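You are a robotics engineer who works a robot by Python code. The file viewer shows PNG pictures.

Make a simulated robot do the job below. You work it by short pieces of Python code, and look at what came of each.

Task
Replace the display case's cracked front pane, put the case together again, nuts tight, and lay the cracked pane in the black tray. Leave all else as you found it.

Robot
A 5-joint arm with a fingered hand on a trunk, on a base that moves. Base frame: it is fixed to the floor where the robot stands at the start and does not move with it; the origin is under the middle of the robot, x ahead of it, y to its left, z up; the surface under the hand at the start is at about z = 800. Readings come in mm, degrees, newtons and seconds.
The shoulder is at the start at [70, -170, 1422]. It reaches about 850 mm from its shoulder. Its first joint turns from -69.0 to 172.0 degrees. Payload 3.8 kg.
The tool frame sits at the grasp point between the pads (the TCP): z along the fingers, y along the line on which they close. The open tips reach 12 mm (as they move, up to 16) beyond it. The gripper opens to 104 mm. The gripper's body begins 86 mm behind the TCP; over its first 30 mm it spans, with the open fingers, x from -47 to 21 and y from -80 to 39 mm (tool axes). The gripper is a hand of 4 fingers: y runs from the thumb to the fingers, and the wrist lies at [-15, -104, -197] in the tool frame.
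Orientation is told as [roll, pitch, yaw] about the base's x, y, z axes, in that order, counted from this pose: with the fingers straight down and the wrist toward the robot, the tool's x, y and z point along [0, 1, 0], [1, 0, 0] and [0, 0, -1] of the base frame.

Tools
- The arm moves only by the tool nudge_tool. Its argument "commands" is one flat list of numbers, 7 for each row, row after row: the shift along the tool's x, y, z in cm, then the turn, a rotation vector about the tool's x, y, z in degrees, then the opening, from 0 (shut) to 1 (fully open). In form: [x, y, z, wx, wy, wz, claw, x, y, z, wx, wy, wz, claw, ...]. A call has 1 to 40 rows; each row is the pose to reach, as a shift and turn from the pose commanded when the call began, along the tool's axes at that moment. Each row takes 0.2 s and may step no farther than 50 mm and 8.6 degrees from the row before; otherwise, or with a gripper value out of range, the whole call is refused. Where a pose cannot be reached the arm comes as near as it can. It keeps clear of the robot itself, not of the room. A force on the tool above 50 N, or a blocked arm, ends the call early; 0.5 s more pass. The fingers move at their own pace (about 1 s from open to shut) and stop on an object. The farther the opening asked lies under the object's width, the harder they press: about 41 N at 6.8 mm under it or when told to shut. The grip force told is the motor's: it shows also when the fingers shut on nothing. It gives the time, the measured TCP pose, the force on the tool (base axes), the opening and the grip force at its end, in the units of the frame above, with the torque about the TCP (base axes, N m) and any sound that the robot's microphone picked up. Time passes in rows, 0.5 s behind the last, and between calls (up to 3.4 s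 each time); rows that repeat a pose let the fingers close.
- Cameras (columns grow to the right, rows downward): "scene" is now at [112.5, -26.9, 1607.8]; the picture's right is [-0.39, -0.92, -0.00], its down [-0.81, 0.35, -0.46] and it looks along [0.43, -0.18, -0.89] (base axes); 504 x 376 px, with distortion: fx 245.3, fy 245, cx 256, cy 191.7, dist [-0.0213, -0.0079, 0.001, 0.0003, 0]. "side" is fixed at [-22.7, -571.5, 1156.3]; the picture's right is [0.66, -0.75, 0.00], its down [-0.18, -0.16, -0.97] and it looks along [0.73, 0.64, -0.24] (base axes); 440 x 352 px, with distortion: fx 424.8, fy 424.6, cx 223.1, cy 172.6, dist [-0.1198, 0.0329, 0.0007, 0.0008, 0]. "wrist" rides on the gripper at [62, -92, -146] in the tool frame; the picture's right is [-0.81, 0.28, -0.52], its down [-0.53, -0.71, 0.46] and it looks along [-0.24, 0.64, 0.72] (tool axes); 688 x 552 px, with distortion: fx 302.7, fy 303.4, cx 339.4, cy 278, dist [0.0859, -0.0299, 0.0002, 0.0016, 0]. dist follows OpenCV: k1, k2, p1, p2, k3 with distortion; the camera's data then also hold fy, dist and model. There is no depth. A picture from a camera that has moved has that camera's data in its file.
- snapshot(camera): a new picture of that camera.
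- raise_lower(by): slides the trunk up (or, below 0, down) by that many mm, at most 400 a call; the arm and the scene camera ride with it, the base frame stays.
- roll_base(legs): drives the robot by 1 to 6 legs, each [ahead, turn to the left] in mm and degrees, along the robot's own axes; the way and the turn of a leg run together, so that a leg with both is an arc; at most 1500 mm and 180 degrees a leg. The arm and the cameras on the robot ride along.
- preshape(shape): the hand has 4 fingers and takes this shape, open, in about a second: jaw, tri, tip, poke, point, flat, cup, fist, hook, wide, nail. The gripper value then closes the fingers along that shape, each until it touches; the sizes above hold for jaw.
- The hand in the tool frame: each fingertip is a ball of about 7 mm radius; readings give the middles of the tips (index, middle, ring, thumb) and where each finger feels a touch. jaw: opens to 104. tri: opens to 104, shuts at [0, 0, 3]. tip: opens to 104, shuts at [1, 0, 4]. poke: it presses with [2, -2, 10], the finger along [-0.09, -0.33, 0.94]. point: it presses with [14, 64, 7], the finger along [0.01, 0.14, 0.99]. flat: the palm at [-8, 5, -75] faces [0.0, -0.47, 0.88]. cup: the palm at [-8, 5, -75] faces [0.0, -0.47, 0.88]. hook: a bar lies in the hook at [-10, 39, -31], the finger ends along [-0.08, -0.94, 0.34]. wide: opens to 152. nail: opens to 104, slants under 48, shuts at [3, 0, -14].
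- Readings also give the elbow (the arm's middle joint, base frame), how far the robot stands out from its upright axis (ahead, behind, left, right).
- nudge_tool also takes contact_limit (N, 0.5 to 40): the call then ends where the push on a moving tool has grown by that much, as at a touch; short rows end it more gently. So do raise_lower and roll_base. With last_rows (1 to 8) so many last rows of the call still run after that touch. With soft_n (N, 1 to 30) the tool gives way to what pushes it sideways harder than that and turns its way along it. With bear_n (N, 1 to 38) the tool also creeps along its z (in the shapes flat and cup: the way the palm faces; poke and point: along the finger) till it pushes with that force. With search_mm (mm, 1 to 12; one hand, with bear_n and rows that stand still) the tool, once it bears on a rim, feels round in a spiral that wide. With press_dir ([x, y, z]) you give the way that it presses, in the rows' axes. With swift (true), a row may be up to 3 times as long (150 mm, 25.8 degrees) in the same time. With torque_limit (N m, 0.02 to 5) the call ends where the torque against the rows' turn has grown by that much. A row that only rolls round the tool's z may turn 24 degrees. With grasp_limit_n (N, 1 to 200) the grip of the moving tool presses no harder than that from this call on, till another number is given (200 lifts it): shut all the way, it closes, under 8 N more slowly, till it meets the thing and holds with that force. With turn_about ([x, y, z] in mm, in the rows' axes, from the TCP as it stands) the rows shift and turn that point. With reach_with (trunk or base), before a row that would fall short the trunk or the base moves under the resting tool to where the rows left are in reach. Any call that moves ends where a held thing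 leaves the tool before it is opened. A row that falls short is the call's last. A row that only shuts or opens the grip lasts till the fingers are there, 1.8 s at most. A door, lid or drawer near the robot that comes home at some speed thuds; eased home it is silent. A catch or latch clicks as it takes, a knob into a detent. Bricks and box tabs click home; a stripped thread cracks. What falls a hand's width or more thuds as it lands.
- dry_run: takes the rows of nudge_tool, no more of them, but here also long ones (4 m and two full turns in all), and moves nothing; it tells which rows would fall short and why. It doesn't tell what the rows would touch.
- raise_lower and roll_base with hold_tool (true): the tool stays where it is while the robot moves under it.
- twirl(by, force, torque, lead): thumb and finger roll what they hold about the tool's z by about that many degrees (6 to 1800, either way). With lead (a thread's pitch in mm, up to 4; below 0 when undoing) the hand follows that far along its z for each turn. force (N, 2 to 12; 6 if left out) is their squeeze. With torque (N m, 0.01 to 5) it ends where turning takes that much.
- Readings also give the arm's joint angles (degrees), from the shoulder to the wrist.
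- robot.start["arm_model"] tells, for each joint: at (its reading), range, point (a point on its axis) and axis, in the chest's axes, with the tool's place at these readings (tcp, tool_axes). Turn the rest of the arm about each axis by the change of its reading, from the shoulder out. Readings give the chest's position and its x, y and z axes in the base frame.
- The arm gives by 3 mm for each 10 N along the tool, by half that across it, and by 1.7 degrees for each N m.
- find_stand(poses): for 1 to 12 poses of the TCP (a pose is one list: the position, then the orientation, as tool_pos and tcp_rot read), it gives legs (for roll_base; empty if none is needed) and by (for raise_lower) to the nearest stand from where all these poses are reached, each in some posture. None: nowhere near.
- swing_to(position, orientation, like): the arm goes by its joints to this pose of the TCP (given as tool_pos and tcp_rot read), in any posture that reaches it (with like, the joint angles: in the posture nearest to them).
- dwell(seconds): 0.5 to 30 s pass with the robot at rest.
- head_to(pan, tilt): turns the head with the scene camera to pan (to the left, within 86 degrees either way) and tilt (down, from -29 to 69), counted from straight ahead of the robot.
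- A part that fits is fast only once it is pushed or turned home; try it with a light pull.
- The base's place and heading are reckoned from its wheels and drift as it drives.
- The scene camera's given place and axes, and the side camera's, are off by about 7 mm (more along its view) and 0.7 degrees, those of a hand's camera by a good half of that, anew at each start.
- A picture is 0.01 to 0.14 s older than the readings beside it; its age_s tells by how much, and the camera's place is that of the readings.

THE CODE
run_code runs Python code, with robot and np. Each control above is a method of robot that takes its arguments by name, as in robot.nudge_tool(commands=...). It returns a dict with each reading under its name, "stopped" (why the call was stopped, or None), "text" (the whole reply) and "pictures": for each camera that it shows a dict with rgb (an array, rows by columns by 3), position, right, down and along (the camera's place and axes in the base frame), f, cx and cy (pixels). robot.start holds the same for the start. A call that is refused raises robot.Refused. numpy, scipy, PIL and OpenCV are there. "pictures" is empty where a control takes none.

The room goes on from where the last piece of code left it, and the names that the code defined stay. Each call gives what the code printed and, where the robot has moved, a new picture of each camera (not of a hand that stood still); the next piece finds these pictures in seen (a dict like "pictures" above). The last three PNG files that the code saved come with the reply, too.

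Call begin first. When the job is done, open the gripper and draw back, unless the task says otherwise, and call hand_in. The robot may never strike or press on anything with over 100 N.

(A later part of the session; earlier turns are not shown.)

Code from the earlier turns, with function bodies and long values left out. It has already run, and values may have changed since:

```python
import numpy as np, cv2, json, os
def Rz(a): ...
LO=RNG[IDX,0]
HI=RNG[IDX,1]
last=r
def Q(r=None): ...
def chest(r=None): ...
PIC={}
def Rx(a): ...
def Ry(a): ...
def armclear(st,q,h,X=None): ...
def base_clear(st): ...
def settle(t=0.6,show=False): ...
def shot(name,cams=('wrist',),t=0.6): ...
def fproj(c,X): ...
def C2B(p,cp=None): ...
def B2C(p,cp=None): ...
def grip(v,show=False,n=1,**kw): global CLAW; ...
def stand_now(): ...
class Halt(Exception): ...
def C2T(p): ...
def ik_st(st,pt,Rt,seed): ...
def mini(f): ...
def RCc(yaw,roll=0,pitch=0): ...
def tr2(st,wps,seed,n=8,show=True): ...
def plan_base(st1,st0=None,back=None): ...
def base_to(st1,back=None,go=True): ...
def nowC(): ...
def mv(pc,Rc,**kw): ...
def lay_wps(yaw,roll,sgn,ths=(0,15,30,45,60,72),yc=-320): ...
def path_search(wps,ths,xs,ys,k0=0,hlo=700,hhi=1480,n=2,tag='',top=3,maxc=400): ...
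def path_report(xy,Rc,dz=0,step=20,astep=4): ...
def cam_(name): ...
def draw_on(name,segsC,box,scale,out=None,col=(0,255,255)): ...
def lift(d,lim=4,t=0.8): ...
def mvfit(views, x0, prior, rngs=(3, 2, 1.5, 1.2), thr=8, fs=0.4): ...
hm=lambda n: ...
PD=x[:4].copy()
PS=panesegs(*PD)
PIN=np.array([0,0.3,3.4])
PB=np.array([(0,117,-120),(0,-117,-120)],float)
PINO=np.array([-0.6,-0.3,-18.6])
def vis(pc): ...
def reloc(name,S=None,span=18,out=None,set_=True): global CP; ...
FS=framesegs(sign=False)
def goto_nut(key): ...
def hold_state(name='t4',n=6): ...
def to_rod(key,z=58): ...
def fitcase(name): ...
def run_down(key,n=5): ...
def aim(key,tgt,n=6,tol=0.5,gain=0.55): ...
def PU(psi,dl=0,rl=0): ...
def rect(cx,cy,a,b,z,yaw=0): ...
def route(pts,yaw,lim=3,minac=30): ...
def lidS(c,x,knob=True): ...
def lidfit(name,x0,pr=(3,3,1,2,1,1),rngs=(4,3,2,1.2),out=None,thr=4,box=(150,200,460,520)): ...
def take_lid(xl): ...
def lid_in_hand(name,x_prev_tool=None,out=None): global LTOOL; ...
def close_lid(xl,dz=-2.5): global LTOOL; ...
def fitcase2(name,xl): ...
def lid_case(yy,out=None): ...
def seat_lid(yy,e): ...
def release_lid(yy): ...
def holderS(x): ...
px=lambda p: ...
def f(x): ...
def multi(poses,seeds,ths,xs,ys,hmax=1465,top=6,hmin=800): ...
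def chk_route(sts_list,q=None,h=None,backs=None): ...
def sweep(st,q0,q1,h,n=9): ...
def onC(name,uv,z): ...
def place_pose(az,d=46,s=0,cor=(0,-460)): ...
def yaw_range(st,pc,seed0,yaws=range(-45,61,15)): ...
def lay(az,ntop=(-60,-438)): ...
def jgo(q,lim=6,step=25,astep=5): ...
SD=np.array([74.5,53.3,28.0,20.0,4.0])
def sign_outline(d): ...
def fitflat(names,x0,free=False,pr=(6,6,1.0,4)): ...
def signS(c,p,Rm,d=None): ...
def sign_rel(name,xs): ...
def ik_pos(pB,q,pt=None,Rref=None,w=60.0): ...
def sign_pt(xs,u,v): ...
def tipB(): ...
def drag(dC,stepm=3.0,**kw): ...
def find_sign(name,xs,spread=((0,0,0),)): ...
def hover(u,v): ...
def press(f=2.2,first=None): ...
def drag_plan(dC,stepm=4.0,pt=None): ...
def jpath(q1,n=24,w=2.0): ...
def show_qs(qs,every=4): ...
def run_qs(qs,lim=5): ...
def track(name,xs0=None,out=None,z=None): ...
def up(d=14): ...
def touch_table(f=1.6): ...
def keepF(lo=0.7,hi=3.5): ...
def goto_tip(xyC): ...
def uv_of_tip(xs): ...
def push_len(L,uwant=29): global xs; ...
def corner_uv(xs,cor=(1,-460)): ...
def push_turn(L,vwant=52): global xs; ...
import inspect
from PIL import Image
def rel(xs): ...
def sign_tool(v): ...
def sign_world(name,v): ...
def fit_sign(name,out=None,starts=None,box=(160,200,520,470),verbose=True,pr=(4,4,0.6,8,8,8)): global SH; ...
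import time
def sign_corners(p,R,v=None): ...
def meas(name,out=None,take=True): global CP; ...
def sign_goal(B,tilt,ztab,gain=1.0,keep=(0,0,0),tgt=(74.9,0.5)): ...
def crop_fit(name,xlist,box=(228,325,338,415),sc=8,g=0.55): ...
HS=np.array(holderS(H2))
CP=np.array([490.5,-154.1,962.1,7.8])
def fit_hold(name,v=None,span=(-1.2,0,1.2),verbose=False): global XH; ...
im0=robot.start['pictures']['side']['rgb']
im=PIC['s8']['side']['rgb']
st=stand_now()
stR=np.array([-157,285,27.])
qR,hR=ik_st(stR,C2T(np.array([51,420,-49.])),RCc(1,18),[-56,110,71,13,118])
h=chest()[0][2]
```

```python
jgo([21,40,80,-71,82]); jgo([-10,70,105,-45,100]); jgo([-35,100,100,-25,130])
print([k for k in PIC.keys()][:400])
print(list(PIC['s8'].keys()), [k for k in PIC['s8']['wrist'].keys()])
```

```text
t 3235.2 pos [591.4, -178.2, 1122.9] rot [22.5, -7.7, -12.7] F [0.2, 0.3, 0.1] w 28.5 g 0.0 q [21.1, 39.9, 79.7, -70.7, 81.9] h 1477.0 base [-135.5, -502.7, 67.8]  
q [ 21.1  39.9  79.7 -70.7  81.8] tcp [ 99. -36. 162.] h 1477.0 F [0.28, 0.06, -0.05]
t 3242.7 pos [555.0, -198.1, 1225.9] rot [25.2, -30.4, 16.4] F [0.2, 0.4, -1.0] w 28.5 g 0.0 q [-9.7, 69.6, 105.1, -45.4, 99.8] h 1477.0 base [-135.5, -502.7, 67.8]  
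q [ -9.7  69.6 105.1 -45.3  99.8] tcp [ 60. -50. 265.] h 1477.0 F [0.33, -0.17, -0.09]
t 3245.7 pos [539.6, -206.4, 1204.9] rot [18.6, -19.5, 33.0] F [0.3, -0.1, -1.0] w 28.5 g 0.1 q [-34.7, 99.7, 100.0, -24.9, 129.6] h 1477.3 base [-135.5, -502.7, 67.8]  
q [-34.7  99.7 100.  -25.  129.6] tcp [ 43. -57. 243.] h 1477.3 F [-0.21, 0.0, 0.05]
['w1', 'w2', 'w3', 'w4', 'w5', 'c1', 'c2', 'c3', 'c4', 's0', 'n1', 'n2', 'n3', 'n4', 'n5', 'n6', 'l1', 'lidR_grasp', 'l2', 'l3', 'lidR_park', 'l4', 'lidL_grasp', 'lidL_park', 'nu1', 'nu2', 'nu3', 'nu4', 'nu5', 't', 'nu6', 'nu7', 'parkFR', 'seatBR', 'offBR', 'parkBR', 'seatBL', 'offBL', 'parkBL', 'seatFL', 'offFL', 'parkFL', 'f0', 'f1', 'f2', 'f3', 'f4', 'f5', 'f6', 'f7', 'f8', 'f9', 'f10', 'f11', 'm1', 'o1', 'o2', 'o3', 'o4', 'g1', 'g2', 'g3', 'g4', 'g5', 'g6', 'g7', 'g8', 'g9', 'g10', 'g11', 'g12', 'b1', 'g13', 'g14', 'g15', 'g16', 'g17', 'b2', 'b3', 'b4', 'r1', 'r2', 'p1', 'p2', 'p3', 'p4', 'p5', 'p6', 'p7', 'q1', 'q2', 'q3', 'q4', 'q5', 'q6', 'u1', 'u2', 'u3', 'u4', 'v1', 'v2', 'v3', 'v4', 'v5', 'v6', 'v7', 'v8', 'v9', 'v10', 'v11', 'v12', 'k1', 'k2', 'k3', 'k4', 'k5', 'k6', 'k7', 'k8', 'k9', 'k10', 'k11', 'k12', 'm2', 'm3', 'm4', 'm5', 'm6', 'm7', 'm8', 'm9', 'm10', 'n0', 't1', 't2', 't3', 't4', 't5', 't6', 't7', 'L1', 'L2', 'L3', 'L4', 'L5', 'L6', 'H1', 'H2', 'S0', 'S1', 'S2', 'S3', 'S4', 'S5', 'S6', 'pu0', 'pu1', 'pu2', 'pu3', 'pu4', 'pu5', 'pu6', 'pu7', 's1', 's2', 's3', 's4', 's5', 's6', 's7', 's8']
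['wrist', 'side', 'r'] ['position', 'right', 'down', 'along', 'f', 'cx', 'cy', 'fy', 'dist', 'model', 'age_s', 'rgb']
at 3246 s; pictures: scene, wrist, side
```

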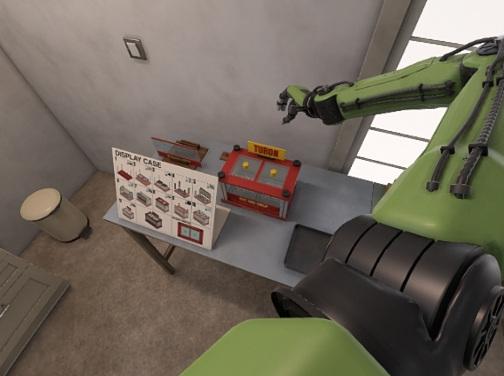

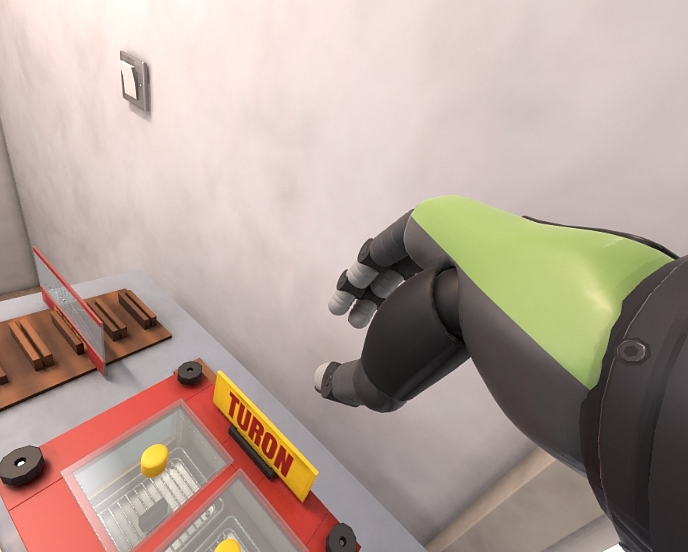

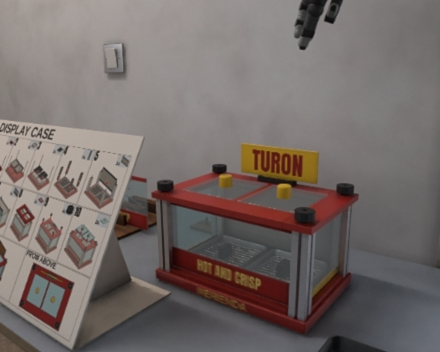

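```python
for k in ['r1','r2','p1','p3','p5','p7','q1','q2','q3','q4','q5','q6','u1','u2','u3','u4','v1','v2','v3']:
    r=PIC[k]['r']; print(k,np.round(r['joint angles']).tolist(),r['robot x, y, heading'],r['chest position'][2],np.round(r['tool_pos']).tolist(),r['width'],list(PIC[k].keys()))
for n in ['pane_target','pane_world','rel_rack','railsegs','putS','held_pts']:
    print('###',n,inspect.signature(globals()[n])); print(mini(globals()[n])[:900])
print(PD,PIN,PINO,np.array(PS).round(1).tolist(),np.array(PB).round(1))
```

```text
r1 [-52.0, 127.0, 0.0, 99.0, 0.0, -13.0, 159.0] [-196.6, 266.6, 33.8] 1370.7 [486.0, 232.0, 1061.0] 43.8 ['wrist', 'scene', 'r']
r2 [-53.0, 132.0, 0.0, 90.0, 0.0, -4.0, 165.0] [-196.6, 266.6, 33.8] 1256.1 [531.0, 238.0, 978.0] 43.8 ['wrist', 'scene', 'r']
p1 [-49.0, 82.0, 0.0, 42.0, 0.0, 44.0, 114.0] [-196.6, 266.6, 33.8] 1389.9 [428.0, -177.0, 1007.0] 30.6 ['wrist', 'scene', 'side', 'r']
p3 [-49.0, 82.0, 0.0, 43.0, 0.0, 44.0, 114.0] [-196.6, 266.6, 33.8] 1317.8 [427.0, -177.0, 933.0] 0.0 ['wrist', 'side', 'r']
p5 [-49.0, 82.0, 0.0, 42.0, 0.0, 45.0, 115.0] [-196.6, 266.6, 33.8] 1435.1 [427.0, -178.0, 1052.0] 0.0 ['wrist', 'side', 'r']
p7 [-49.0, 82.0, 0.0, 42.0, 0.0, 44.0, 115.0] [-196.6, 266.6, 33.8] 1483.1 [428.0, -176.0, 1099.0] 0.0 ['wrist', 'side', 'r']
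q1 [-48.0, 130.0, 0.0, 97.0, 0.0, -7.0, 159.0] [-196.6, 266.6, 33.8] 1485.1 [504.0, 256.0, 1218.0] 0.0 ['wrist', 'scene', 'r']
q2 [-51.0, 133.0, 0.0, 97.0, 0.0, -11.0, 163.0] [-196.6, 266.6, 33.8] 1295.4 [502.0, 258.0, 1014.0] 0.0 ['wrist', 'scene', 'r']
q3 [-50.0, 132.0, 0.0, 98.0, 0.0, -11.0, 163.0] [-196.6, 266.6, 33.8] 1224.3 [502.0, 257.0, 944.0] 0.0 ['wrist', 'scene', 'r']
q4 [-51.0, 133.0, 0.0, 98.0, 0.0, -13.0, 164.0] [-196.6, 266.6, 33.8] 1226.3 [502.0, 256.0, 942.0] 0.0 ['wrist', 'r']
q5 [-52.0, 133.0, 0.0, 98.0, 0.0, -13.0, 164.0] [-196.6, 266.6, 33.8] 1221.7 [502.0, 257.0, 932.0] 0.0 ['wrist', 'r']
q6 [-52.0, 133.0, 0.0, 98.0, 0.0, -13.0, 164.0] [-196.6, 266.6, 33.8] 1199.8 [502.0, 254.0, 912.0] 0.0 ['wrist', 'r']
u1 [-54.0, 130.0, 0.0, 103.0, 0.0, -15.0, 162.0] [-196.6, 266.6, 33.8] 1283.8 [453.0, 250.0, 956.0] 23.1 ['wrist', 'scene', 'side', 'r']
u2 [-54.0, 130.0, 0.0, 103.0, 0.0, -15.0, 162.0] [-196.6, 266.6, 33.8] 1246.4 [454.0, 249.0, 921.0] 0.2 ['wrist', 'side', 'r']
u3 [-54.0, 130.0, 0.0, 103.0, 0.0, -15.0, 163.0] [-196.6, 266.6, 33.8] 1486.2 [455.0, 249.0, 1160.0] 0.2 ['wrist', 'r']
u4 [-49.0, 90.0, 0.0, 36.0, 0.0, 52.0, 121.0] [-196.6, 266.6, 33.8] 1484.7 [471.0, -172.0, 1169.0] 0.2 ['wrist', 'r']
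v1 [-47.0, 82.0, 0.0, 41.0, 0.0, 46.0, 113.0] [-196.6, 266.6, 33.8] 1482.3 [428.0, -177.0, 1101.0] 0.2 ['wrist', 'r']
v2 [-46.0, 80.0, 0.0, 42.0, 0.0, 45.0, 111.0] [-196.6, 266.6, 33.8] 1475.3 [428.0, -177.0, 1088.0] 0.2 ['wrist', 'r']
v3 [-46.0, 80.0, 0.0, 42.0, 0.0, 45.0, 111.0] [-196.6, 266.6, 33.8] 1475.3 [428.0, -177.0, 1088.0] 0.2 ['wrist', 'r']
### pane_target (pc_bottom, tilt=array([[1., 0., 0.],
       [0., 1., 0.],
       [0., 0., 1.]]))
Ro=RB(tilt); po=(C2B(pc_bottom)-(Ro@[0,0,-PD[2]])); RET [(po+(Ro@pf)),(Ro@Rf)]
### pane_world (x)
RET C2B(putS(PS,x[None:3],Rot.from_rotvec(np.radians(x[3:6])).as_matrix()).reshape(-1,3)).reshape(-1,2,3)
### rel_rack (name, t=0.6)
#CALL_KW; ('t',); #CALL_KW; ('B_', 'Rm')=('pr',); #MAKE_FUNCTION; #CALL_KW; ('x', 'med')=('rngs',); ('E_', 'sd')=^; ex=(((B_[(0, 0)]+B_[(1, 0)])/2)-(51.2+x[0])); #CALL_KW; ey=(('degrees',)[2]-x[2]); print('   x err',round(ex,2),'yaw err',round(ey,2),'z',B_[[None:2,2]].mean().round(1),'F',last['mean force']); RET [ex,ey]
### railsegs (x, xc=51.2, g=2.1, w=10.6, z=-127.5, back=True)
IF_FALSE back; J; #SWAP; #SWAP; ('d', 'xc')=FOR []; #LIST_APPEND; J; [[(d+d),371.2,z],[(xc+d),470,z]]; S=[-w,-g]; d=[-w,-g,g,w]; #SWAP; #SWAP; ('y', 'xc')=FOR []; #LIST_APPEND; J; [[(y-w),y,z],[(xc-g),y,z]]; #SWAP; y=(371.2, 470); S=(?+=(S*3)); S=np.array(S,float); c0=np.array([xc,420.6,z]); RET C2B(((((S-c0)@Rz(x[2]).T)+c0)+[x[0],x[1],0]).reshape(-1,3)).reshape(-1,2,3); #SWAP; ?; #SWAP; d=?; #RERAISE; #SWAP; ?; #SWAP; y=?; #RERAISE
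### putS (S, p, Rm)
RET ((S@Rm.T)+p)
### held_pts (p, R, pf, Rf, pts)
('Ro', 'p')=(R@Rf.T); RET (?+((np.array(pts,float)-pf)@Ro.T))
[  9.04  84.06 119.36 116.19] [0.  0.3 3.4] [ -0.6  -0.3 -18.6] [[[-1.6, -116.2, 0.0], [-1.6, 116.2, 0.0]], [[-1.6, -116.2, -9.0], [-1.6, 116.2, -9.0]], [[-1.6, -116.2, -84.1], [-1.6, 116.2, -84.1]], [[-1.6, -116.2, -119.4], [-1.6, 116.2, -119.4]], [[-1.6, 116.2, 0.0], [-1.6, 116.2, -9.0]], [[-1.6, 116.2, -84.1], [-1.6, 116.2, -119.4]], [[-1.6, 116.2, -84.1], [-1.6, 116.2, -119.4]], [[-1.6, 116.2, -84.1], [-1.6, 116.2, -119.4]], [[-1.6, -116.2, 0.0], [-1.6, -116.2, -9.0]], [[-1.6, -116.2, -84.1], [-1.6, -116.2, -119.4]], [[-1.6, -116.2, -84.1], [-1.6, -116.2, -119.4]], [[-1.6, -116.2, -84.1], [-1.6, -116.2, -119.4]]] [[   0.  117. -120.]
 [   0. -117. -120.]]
at 3246 s; pictures: none, as the robot has not moved
```

```python
def Rlay(t,roll=18,yaw=0): return Rz(yaw)@Ry(-t)@Rx(roll)@RCc(0)
Hx,Z0,YC=-104.,-159.,-320.
def laywp(t,L=107): return [np.array([Hx,YC,Z0])+Ry(-t)@np.array([0,0,L]),Rlay(t)]
wps=[laywp(t) for t in (0,12,24,36)]+[[np.array([Hx-85,YC,Z0+45]),Rlay(36)]]
print([w[0].round() for w in wps])
t0=time.time(); out=[]
for th in range(-20,50,10):
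    for x in range(-420,-100,30):
        for y in range(-420,60,40):
            st=np.array([x,y,th],float); bc=base_clear(st)
            if bc<40: continue
            sh=st[:2]+Rz(th)[:2,:2]@np.array([70,-170]); dd=np.linalg.norm(C2T(wps[0][0])[:2]-sh)
            if dd>680: continue
            q,h=ik_st(st,C2T(wps[0][0]),wps[0][1],[-50,100,70,20,130])
            if q is None or np.minimum(q-LO,HI-q).min()<8 or h>1400: continue
            a=tr2(st,wps,q,n=1,show=False)
            if a is None: continue
            out.append((a[:,6].min(),st,a,bc))
    if time.time()-t0>200: print('cut',th); break
print(len(out),time.time()-t0)
out=[o for o in out if o[0]>12 and o[2][:,5].max()<1470]
out.sort(key=lambda o:np.abs(np.diff(o[2][:4,5])).sum())
for o in out[:25]: print(o[1],'mg',round(o[0]),'bc',round(o[3]),'h',o[2][:,5].round(),'q0',o[2][0,:5].round(),'q1',o[2][-1,:5].round())
```

```text
[array([-104., -320.,  -52.]), array([-126., -320.,  -54.]), array([-148., -320.,  -61.]), array([-167., -320.,  -72.]), array([-189., -320., -114.])]
321 41.98535990715027
[-300. -220.   10.] mg 13 bc 198 h [1054. 1076. 1081. 1134. 1163.] q0 [-42. 134.  72.  29. 154.] q1 [-17.  65.  98.  -3.  78.]
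[-270. -260.   10.] mg 14 bc 221 h [1112. 1112. 1110. 1189. 1217.] q0 [-43. 133.  87.  14. 152.] q1 [-19.  53. 101.  -5.  66.]
[-180. -220.    0.] mg 13 bc 205 h [1104. 1112. 1127. 1196. 1203.] q0 [-37. 134.  99.  11. 147.] q1 [-25.  57. 109.  -1.  67.]
[-360. -300.   20.] mg 14 bc 133 h [1102. 1110. 1100. 1175. 1249.] q0 [-48. 131.  70.  22. 158.] q1 [-11.  48.  85.  -2.  64.]
[-120.   20.   10.] mg 17 bc 112 h [1224. 1268. 1305. 1319. 1292.] q0 [-49.  98.  52.  46. 117.] q1 [-18.  57.  31.  65.  70.]
[-150. -260.    0.] mg 13 bc 175 h [1129. 1129. 1142. 1226. 1229.] q0 [-37. 134. 111.  -0. 147.] q1 [-29.  49. 113.  -4.  58.]
[-120.  -20.   10.] mg 17 bc 122 h [1262. 1301. 1340. 1360. 1333.] q0 [-49.  96.  63.  35. 115.] q1 [-19.  52.  36.  60.  66.]
[-180. -180.    0.] mg 17 bc 205 h [1118. 1131. 1156. 1221. 1221.] q0 [-39. 130.  93.  16. 142.] q1 [-25.  58. 100.   7.  68.]
[-120.  -60.    0.] mg 20 bc 145 h [1196. 1224. 1261. 1299. 1281.] q0 [-46. 112.  79.  27. 124.] q1 [-25.  58.  70.  37.  67.]
[-120.  -20.    0.] mg 20 bc 145 h [1171. 1205. 1242. 1276. 1259.] q0 [-46. 112.  69.  36. 124.] q1 [-24.  61.  64.  43.  72.]
[-120. -100.    0.] mg 21 bc 145 h [1208. 1232. 1270. 1314. 1296.] q0 [-45. 113.  87.  18. 125.] q1 [-26.  54.  76.  31.  64.]
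[-150. -220.    0.] mg 19 bc 175 h [1152. 1158. 1185. 1259. 1254.] q0 [-40. 128. 105.   4. 141.] q1 [-28.  50. 103.   6.  59.]
[-120.  -60.   10.] mg 17 bc 122 h [1284. 1322. 1365. 1391. 1364.] q0 [-49.  96.  72.  26. 115.] q1 [-19.  47.  41.  55.  61.]
[-180.  -60.   20.] mg 15 bc 160 h [1286. 1335. 1383. 1393. 1363.] q0 [-49.  90.  58.  33. 117.] q1 [-11.  47.  17.  66.  63.]
[-270. -220.   10.] mg 18 bc 228 h [1118. 1128. 1141. 1226. 1239.] q0 [-44. 129.  81.  19. 148.] q1 [-19.  53.  91.   4.  67.]
[-150. -180.    0.] mg 23 bc 175 h [1166. 1178. 1211. 1275. 1266.] q0 [-42. 124.  98.   9. 136.] q1 [-27.  52.  95.  13.  62.]
[-120. -140.    0.] mg 21 bc 145 h [1211. 1231. 1271. 1320. 1304.] q0 [-45. 115.  95.  11. 127.] q1 [-28.  51.  83.  25.  60.]
[-150. -140.    0.] mg 23 bc 175 h [1170. 1189. 1224. 1280. 1269.] q0 [-43. 121.  91.  15. 133.] q1 [-26.  55.  88.  20.  65.]
[-150. -100.    0.] mg 22 bc 175 h [1165. 1189. 1226. 1275. 1263.] q0 [-44. 119.  83.  23. 131.] q1 [-25.  58.  81.  26.  68.]
[-180. -140.    0.] mg 20 bc 205 h [1120. 1140. 1171. 1229. 1226.] q0 [-41. 127.  86.  22. 139.] q1 [-24.  60.  92.  15.  70.]
[-150.  -20.   10.] mg 17 bc 152 h [1224. 1266. 1308. 1336. 1312.] q0 [-49. 101.  60.  38. 120.] q1 [-19.  54.  41.  55.  68.]
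[-150.  -60.    0.] mg 22 bc 175 h [1148. 1179. 1216. 1260. 1248.] q0 [-44. 118.  75.  32. 130.] q1 [-24.  61.  74.  32.  71.]
[-120. -180.    0.] mg 22 bc 145 h [1205. 1220. 1261. 1318. 1303.] q0 [-44. 118. 102.   4. 130.] q1 [-29.  48.  90.  19.  57.]
[-120. -260.    0.] mg 18 bc 145 h [1168. 1169. 1199. 1283. 1274.] q0 [-40. 128. 115.  -7. 141.] q1 [-32.  43. 107.   4.  52.]
[-120. -220.    0.] mg 24 bc 145 h [1191. 1199. 1239. 1307. 1294.] q0 [-42. 122. 109.  -2. 135.] q1 [-30.  45.  98.  12.  54.]
at 3246 s; pictures: none, as the robot has not moved
```

```python
stL=np.array([-130,-30,4.])
a=tr2(stL,wps,[-46,112,70,35,124],n=1)
base_to(stL)
qL,hL=ik_st(stand_now(),C2T(wps[0][0]),wps[0][1],[-46,112,70,35,124]); print(qL,hL)
sweep(stand_now(),Q(),qL,chest()[0][2])
```

```text
[-104. -320.  -52.] h 1206 q [-47. 107.  69.  34. 122.] mg 19 el [-417. -285.  291.] wr [-208. -395.  131.]
   [-126. -320.  -54.] h 1241 q [-39.  91.  74.  27. 105.] mg 27 el [-481. -305.  267.] wr [-266. -395.  103.]
   [-148. -320.  -61.] h 1280 q [-30.  74.  71.  30.  87.] mg 36 el [-532. -295.  222.] wr [-317. -395.   63.]
   [-167. -320.  -72.] h 1313 q [-22.  59.  59.  43.  71.] mg 44 el [-549. -262.  179.] wr [-359. -395.   14.]
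   [-189. -320. -114.] h 1293 q [-22.  57.  56.  46.  68.] mg 44 el [-556. -255.  148.] wr [-381. -395.  -27.]
legs [[0.0, 23.7], [459.7, 0.0], [0.0, -79.5]]
base clear 50 arm-sheet [375. 229. 170. 230. 120.] max C x 122 low z 244
t 3253.6 pos [458.0, -461.2, 1205.1] rot [18.7, -19.4, -24.3] F [-0.1, 0.3, -0.8] w 28.5 g 0.1 q [-34.6, 99.5, 99.9, -24.9, 129.4] h 1477.3 base [-153.4, -55.2, 10.1]  
stand [-139.88  -37.82    2.51]
[-46.06 111.4   70.14  33.55 125.06] 1181.65100121157
el min [-476. -310.  545.] max [-424. -289.  580.]
wr min [-246. -395.  380.] max [-208. -280.  427.]
tcp min [-104. -320.  232.] max [ -70. -299.  244.]
cam min [-195. -306.  362.] max [-181. -215.  402.]
tcp [[-70.0, -299.0, 243.0], [-70.0, -302.0, 238.0], [-71.0, -306.0, 235.0], [-74.0, -309.0, 232.0], [-78.0, -312.0, 232.0], [-83.0, -315.0, 232.0], [-89.0, -317.0, 234.0], [-96.0, -319.0, 238.0], [-104.0, -320.0, 244.0]]
at 3255 s; pictures: scene, wrist, side
```

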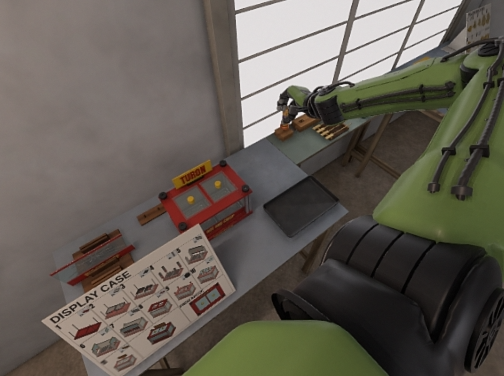

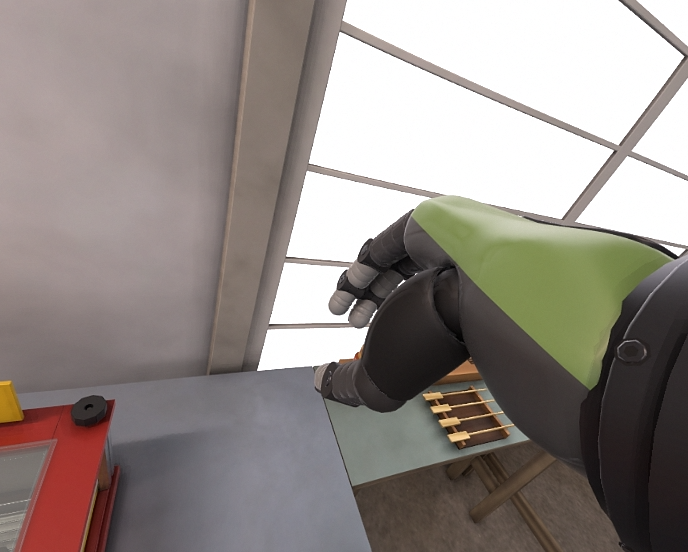

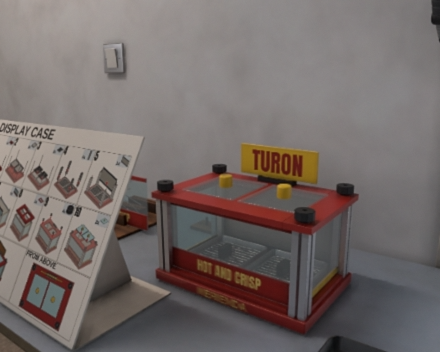

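```python
jgo(qL)
shot('y0',('wrist','scene'))
lift(-130,3)
shot('y1',('wrist','scene'))
lift(-100,3)
shot('y2',('wrist','scene'))
Image.fromarray(np.hstack([PIC['y0']['wrist']['rgb'],PIC['y1']['wrist']['rgb']])).save('t.png')
```

```text
t 3257.2 pos [428.1, -485.8, 1205.3] rot [18.2, 0.0, 7.7] F [0.0, 0.0, 0.1] w 28.5 g 0.0 q [-46.0, 111.3, 70.2, 33.5, 125.2] h 1476.9 base [-153.4, -55.2, 10.1]  
q [-45.9 111.3  70.3  33.3 125.1] tcp [-104. -320.  243.] h 1476.9 F [0.21, -0.09, -0.29]
  z [-104.9 -320.   113.4] F [0.02, 0.03, 0.06] M [0.01, 0.0, 0.01] 
  z [-104.9 -320.7   13.4] F [0.08, 0.13, 0.15] M [0.01, -0.01, -0.03]
at 3276 s; pictures: scene, wrist, side, t.png
```

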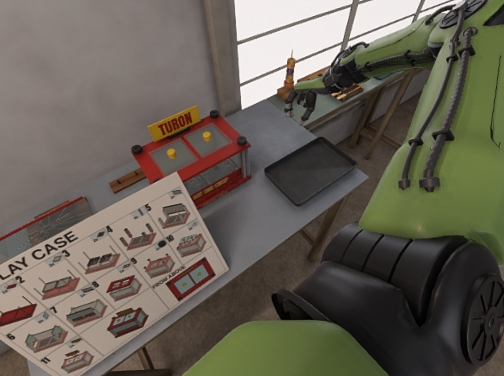

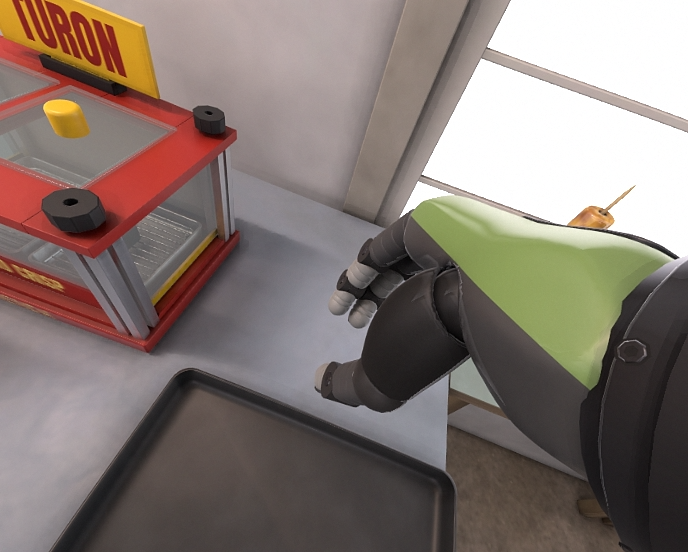

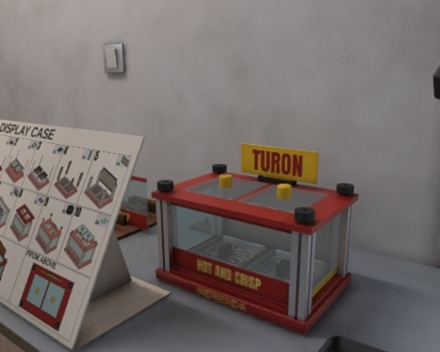

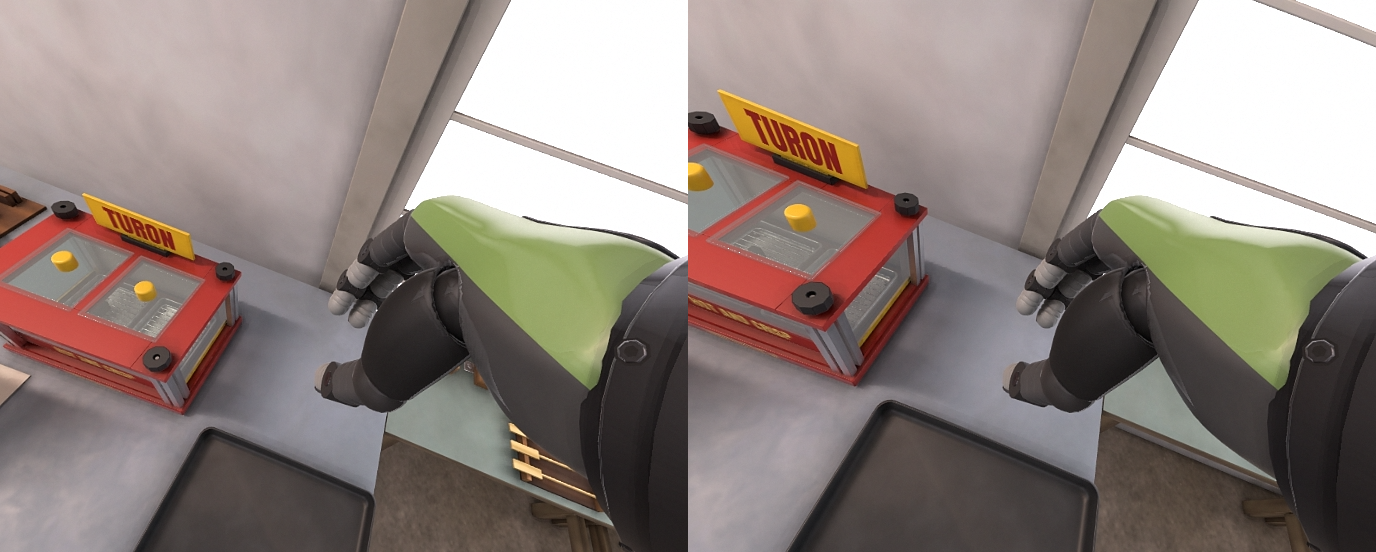

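```python
x=reloc('y0',span=24,out=None); x=reloc('y1',span=6); print(stand_now())
def topdown(c,z,box=(-300,-60,-490,-150),s=3,g=0.6):
    gx=np.arange(box[1],box[0],-1/s); gy=np.arange(box[3],box[2],-1/s)
    Y,X=np.meshgrid(gy,gx)
    P=C2B(np.c_[X.ravel(),Y.ravel(),np.full(X.size,z)])
    uv=fproj(c,P).astype(np.float32)
    im=cv2.remap((255*(c['rgb']/255.)**g).astype(np.uint8),uv[:,0].reshape(X.shape),uv[:,1].reshape(X.shape),cv2.INTER_CUBIC)
    for xx in range(box[0],box[1],20):
        r=int((box[1]-xx)*s); cv2.line(im,(0,r),(12,r),(0,255,255),1); cv2.putText(im,str(xx),(14,r+4),0,0.4,(0,255,255),1)
    for yy in range(box[2]+10,box[3],20):
        k=int((box[3]-yy)*s); cv2.line(im,(k,0),(k,12),(0,255,255),1); cv2.putText(im,str(yy),(k-14,24),0,0.35,(0,255,255),1)
    return im
a=topdown(cam_('y2'),-139); b=topdown(cam_('y0'),-139)
Image.fromarray(np.vstack([a,b])).save('t.png')
Image.fromarray(topdown(PIC['y2']['scene'],-139)).save('t2.png')
```

```text
y0 case [ 483.09 -176.23  966.51    7.13] med 0.21 268 shift [ -5.3 -21.    4.4  -0.6]
y1 case [ 483.63 -173.88  963.79    5.15] med 0.49 206 shift [ 0.5  2.3  1.7 -2. ]
[-141.96  -47.63    5.08]
at 3276 s; pictures: t.png, t2.png
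```

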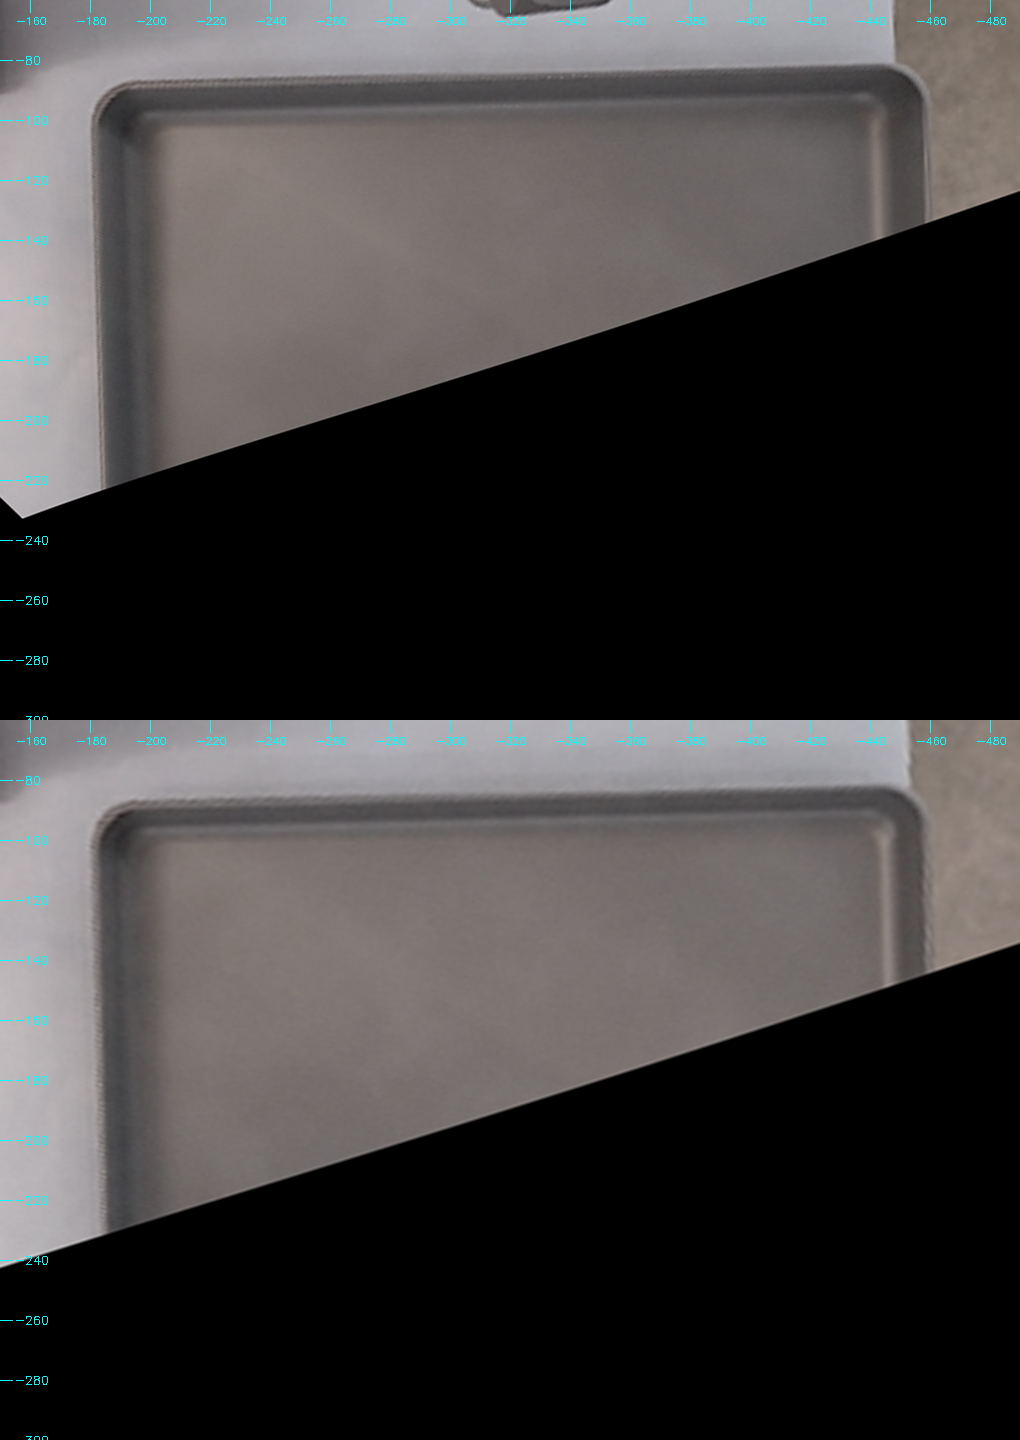

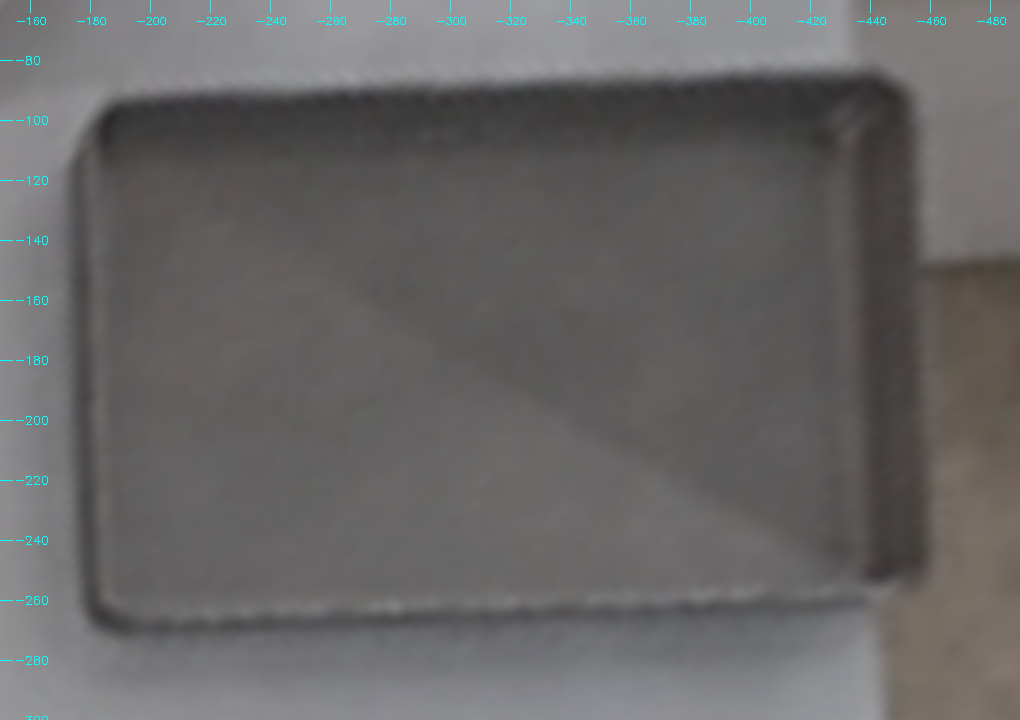

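```python
SG=[]
O=sign_outline(SD)
for a,b in [((0,-SD[0]),(0,SD[0])),((0,SD[0]),(SD[1],SD[0])),((0,-SD[0]),(SD[1],-SD[0]))]:
    SG.append([[72.9,-a[1],63.3-a[0]],[72.9,-b[1],63.3-b[0]]])
SALL=np.concatenate([np.array(FS)[:4],np.array(FS)[:4],np.array(FS),HS[:4],np.array(SG),np.array(SG)])
def reloc2(names,span=(-4,0,4),yaws=(-1,0,1),out=None):
    global CP
    views=[(cam_(n),lambda x: SALL@Rz(x[3]).T+x[:3],hm(n)) for n in names]
    best=None
    for dx in span:
        for dy in span:
            for da in yaws:
                x0=np.r_[CP[0]+dx,CP[1]+dy,961.5,CP[3]+da]
                x,med,E,sd=mvfit(views,x0,(5,5,0.7,1.5),rngs=(3,2,1.2))
                n=sum(len(e) for e in E); sc=n*np.exp(-med/0.6)
                if best is None or sc>best[0]: best=(sc,x,med,n)
    print('case',best[1].round(2),'med %.2f'%best[2],best[3])
    CP=np.array([best[1][0],best[1][1],962.1,best[1][3]])
    if out: draw_on(names[0],SALL,(0,0,688,552),2,out)
CP=np.array([483.1,-174.5,962.1,6.8])
t0=time.time(); reloc2(['y1','y0'],out='t.png'); print(time.time()-t0, stand_now())
path_report((-175,-320),Rlay(0))
```

```text
case [ 483.77 -169.83  960.07    7.14] med 0.37 1319
8.22147011756897 [-136.04  -30.02    3.09]
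path z 13.0 -80.0 13.0 -80.0 sheet [364. 413. 374. 350. 370.] mg 17 q [-49.  98.  75.  28. 112.]
at 3276 s; pictures: t.png
```

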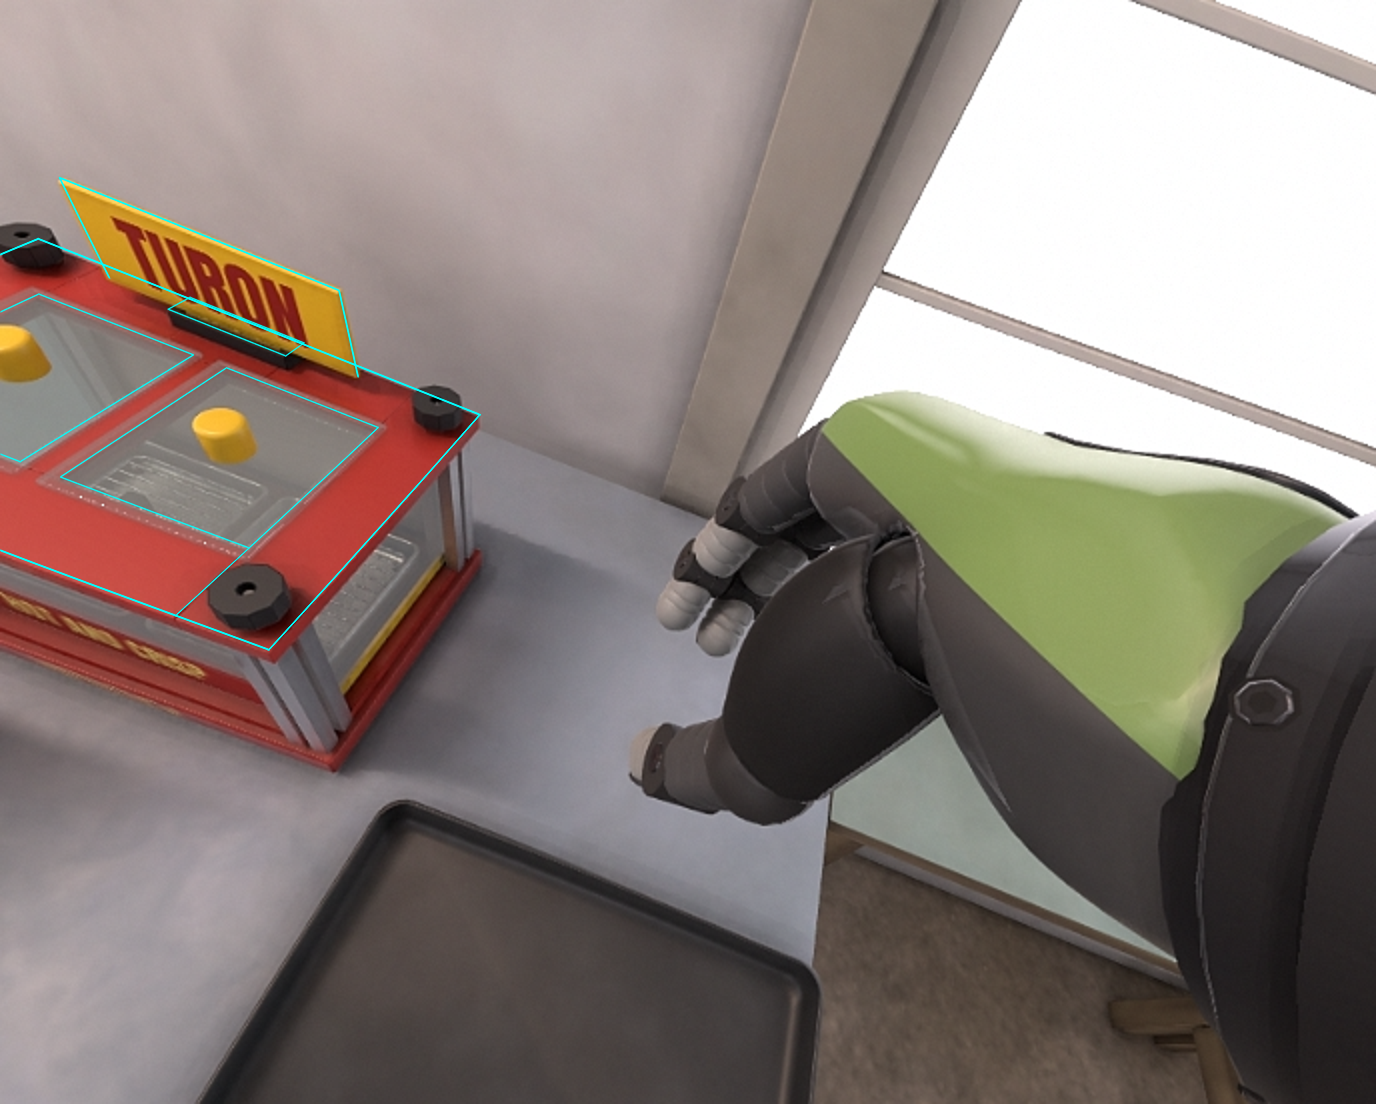

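```python
lift(90,3)
mv((-185,-320),Rlay(0),contact_limit=3); settle(0.6)
shot('y3',('wrist',))
a=topdown(cam_('y3'),-139); b=topdown(cam_('y2'),-139)
Image.fromarray(np.vstack([a,b])).save('t.png')
```

```text
z [ -94.9 -307.7  102.9] F [0.19, -0.14, 0.07] M [0.01, -0.01, 0.03] 
at [-185.9 -321.1   -1.7] q [-50.  96.  75.  28. 110.] h 1337 F [0.4, -0.2, 0.3]
at 3292 s; pictures: scene, wrist, side, t.png
```

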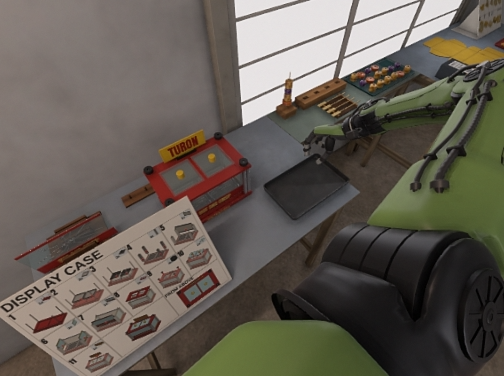

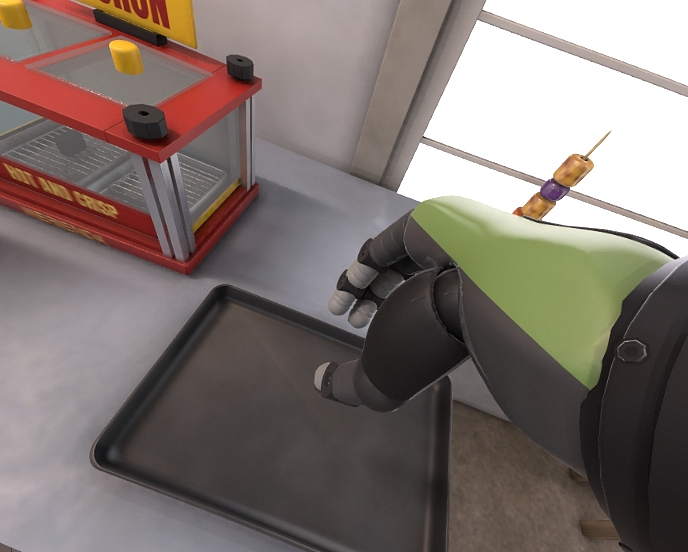

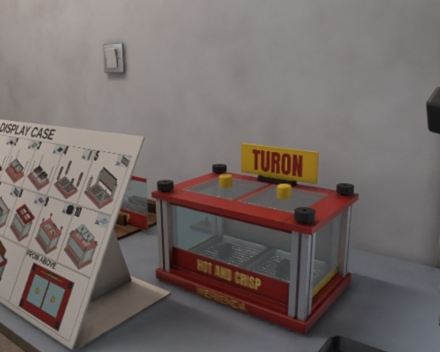

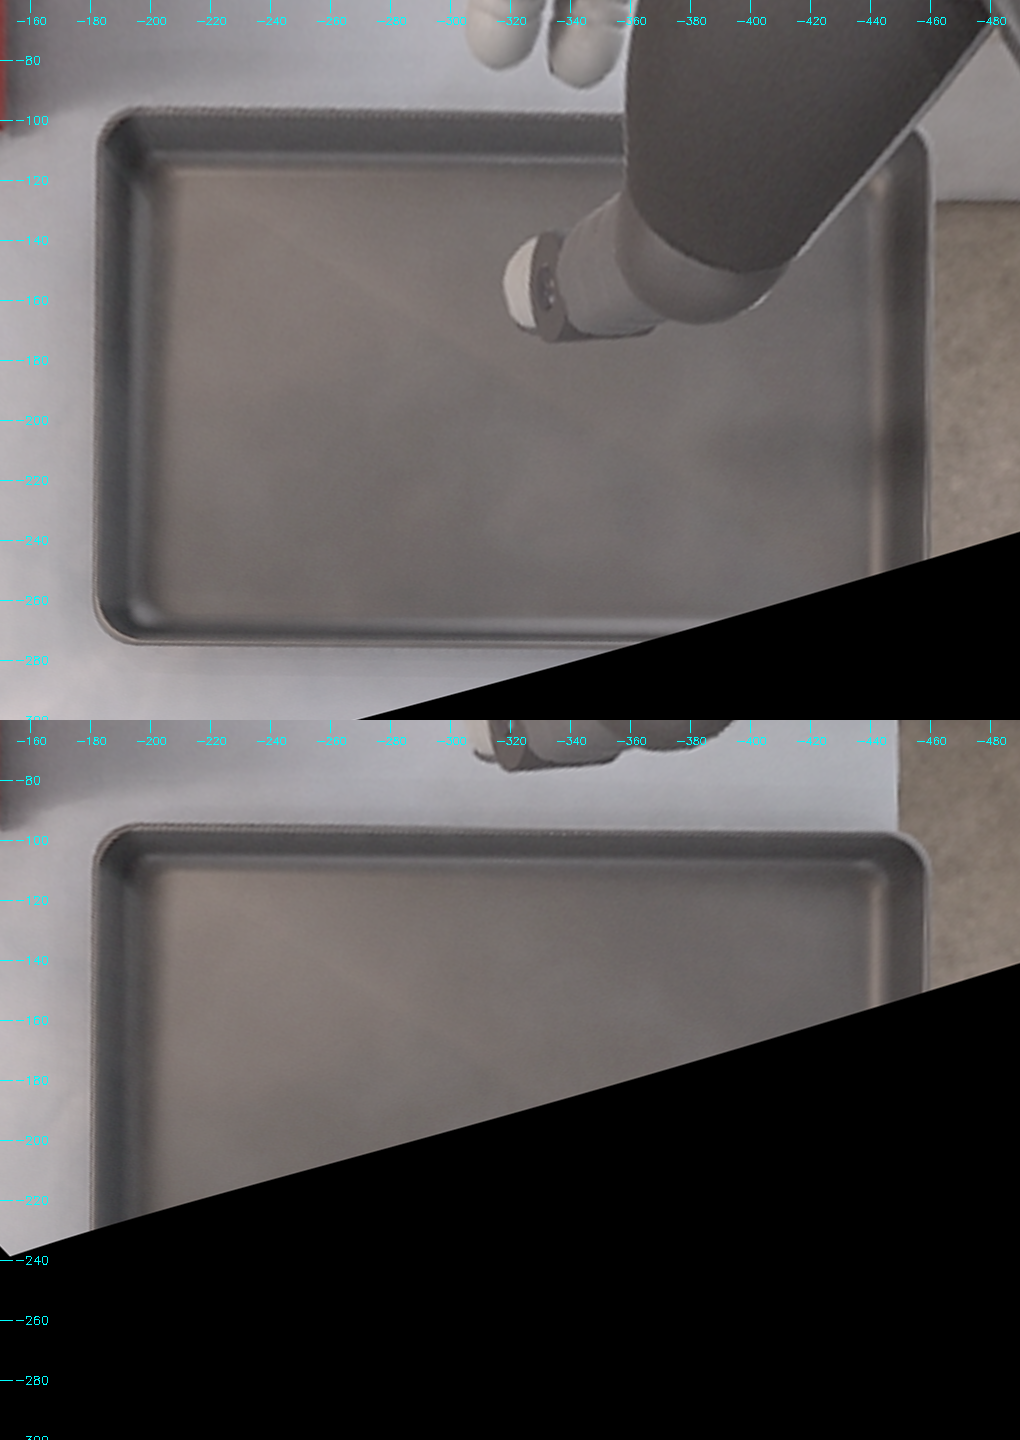

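```python
def trayS(x):
    a,b,r=90,139.5,16
    S=np.array([[[a,-b+r,0],[a,b-r,0]],[[-a,-b+r,0],[-a,b-r,0]],[[-a+r,b,0],[a-r,b,0]],[[-a+r,-b,0],[a-r,-b,0]]],float)
    return S@Rz(x[3]).T+x[:3]
def fit_tray(names,x0,out=None,masks=None):
    views=[(cam_(n),trayS,hm(n) if masks is None else masks[i]) for i,n in enumerate(names)]
    x,med,E,sd=mvfit(views,x0,(5,5,1,1),rngs=(4,3,2,1.2))
    print('tray',B2C(x[:3]).round(1),'yaw %.2f'%(x[3]-CP[3]),'med %.2f'%med,sum(len(e) for e in E),sd.round(2))
    if out: draw_on(names[0],B2C(trayS(x).reshape(-1,3)).reshape(-1,2,3),(0,0,688,552),2,out)
    return x
XT=fit_tray(['y3','y2','y1'],np.r_[C2B([-186.5,-320.5,-139]),CP[3]-0.5])
grip(0.6); settle(0.5); print(last['fingertips'])
def thumbC():
    p,R=nowC(); return p+R@np.array(last['fingertips'][3])
pt=np.array([-236,-320,-151.])-Rlay(36)@np.array(last['fingertips'][3]); print(pt)
path_report(pt[:2],Rlay(36))
```

```text
tray [-186.1 -319.4 -140.1] yaw -0.50 med 0.35 281 [0.04 0.05 0.1  0.03]
[[7.7, 37.7, 3.8], [-9.1, 38.1, 4.1], [-24.4, -6.9, -54.9], [-0.4, -39.0, 3.2]]
[-206.31 -320.61 -125.51]
path z -2.0 -71.0 -2.0 -71.0 sheet [409. 441. 387. 377. 377.] mg 16 q [-23.  57.  57.  46.  68.]
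at 3293 s; pictures: scene, wrist, side
```

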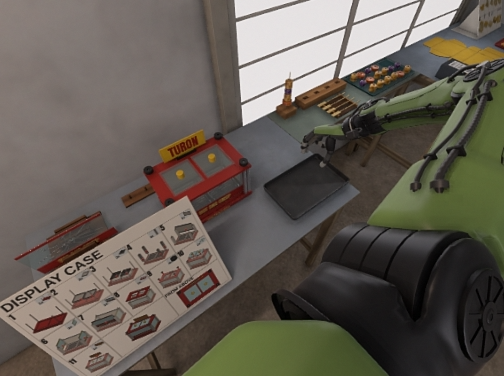

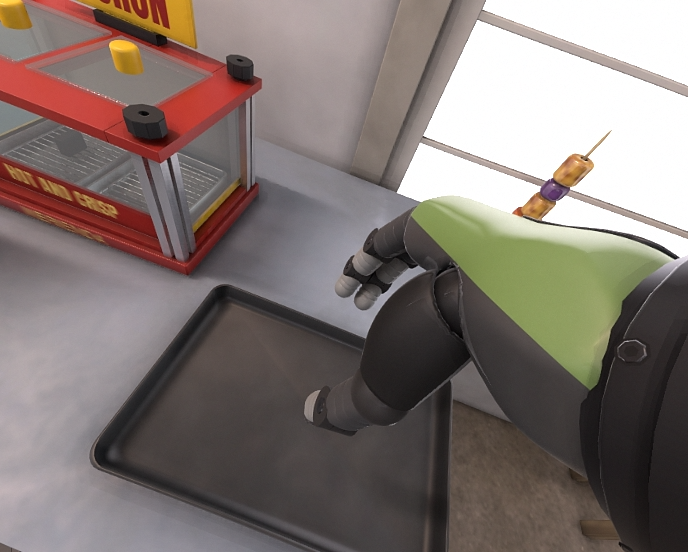

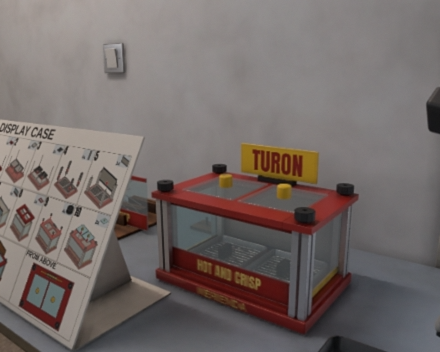

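```python
lift(20,3)
mv(pt[:2],Rlay(36),contact_limit=3); settle(0.6); print('thumb',thumbC().round(1))
lift(-143-thumbC()[2],2); print('thumb',thumbC().round(1),last.get('touch'))
for i in range(8):
    try: lift(-2,1.5,0.6)
    except Halt as e: print('halt'); break
    if last['mean force'][2]>0.6 or last.get('touch'): break
print('thumb',thumbC().round(1),last.get('touch'),last['mean force'])
shot('y4',('wrist','scene'))
im=PIC['y4']['scene']['rgb']; Image.fromarray(im[90:230,250:430]).resize((1260,980),Image.BICUBIC).save('t.png')
lift(10,3)
```

```text
z [-184.2 -321.3   19.1] F [-0.14, -0.09, 0.06] M [0.0, 0.0, 0.02] 
at [-206.3 -320.3  -53.8] q [-23.  56.  57.  46.  68.] h 1358 F [-0.4, 0.3, 0.4]
thumb [-236.2 -319.4  -79.1]
  z [-206.4 -320.1 -117.5] F [-0.18, -0.35, 0.19] M [0.03, 0.0, 0.0] 
thumb [-236.2 -319.2 -142.9] None
  z [-206.9 -320.6 -119.4] F [0.05, -0.11, -0.33] M [0.02, 0.02, 0.0] 
  z [-206.2 -319.7 -123. ] F [-0.19, 0.04, 0.09] M [0.01, 0.0, -0.03] 
  z [-205.7 -320.8 -122.3] F [0.06, 0.38, -0.06] M [0.0, -0.01, -0.01] the force on the tool changed by as much as was asked; the commanded pose is now the measured one
halt
thumb [-235.4 -320.  -147.7] None [0.06, 0.38, -0.06]
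  z [-205.9 -320.6 -112.1] F [-0.03, 0.04, -0.15] M [0.0, -0.01, -0.01]
at 3313 s; pictures: scene, wrist, side, t.png
```

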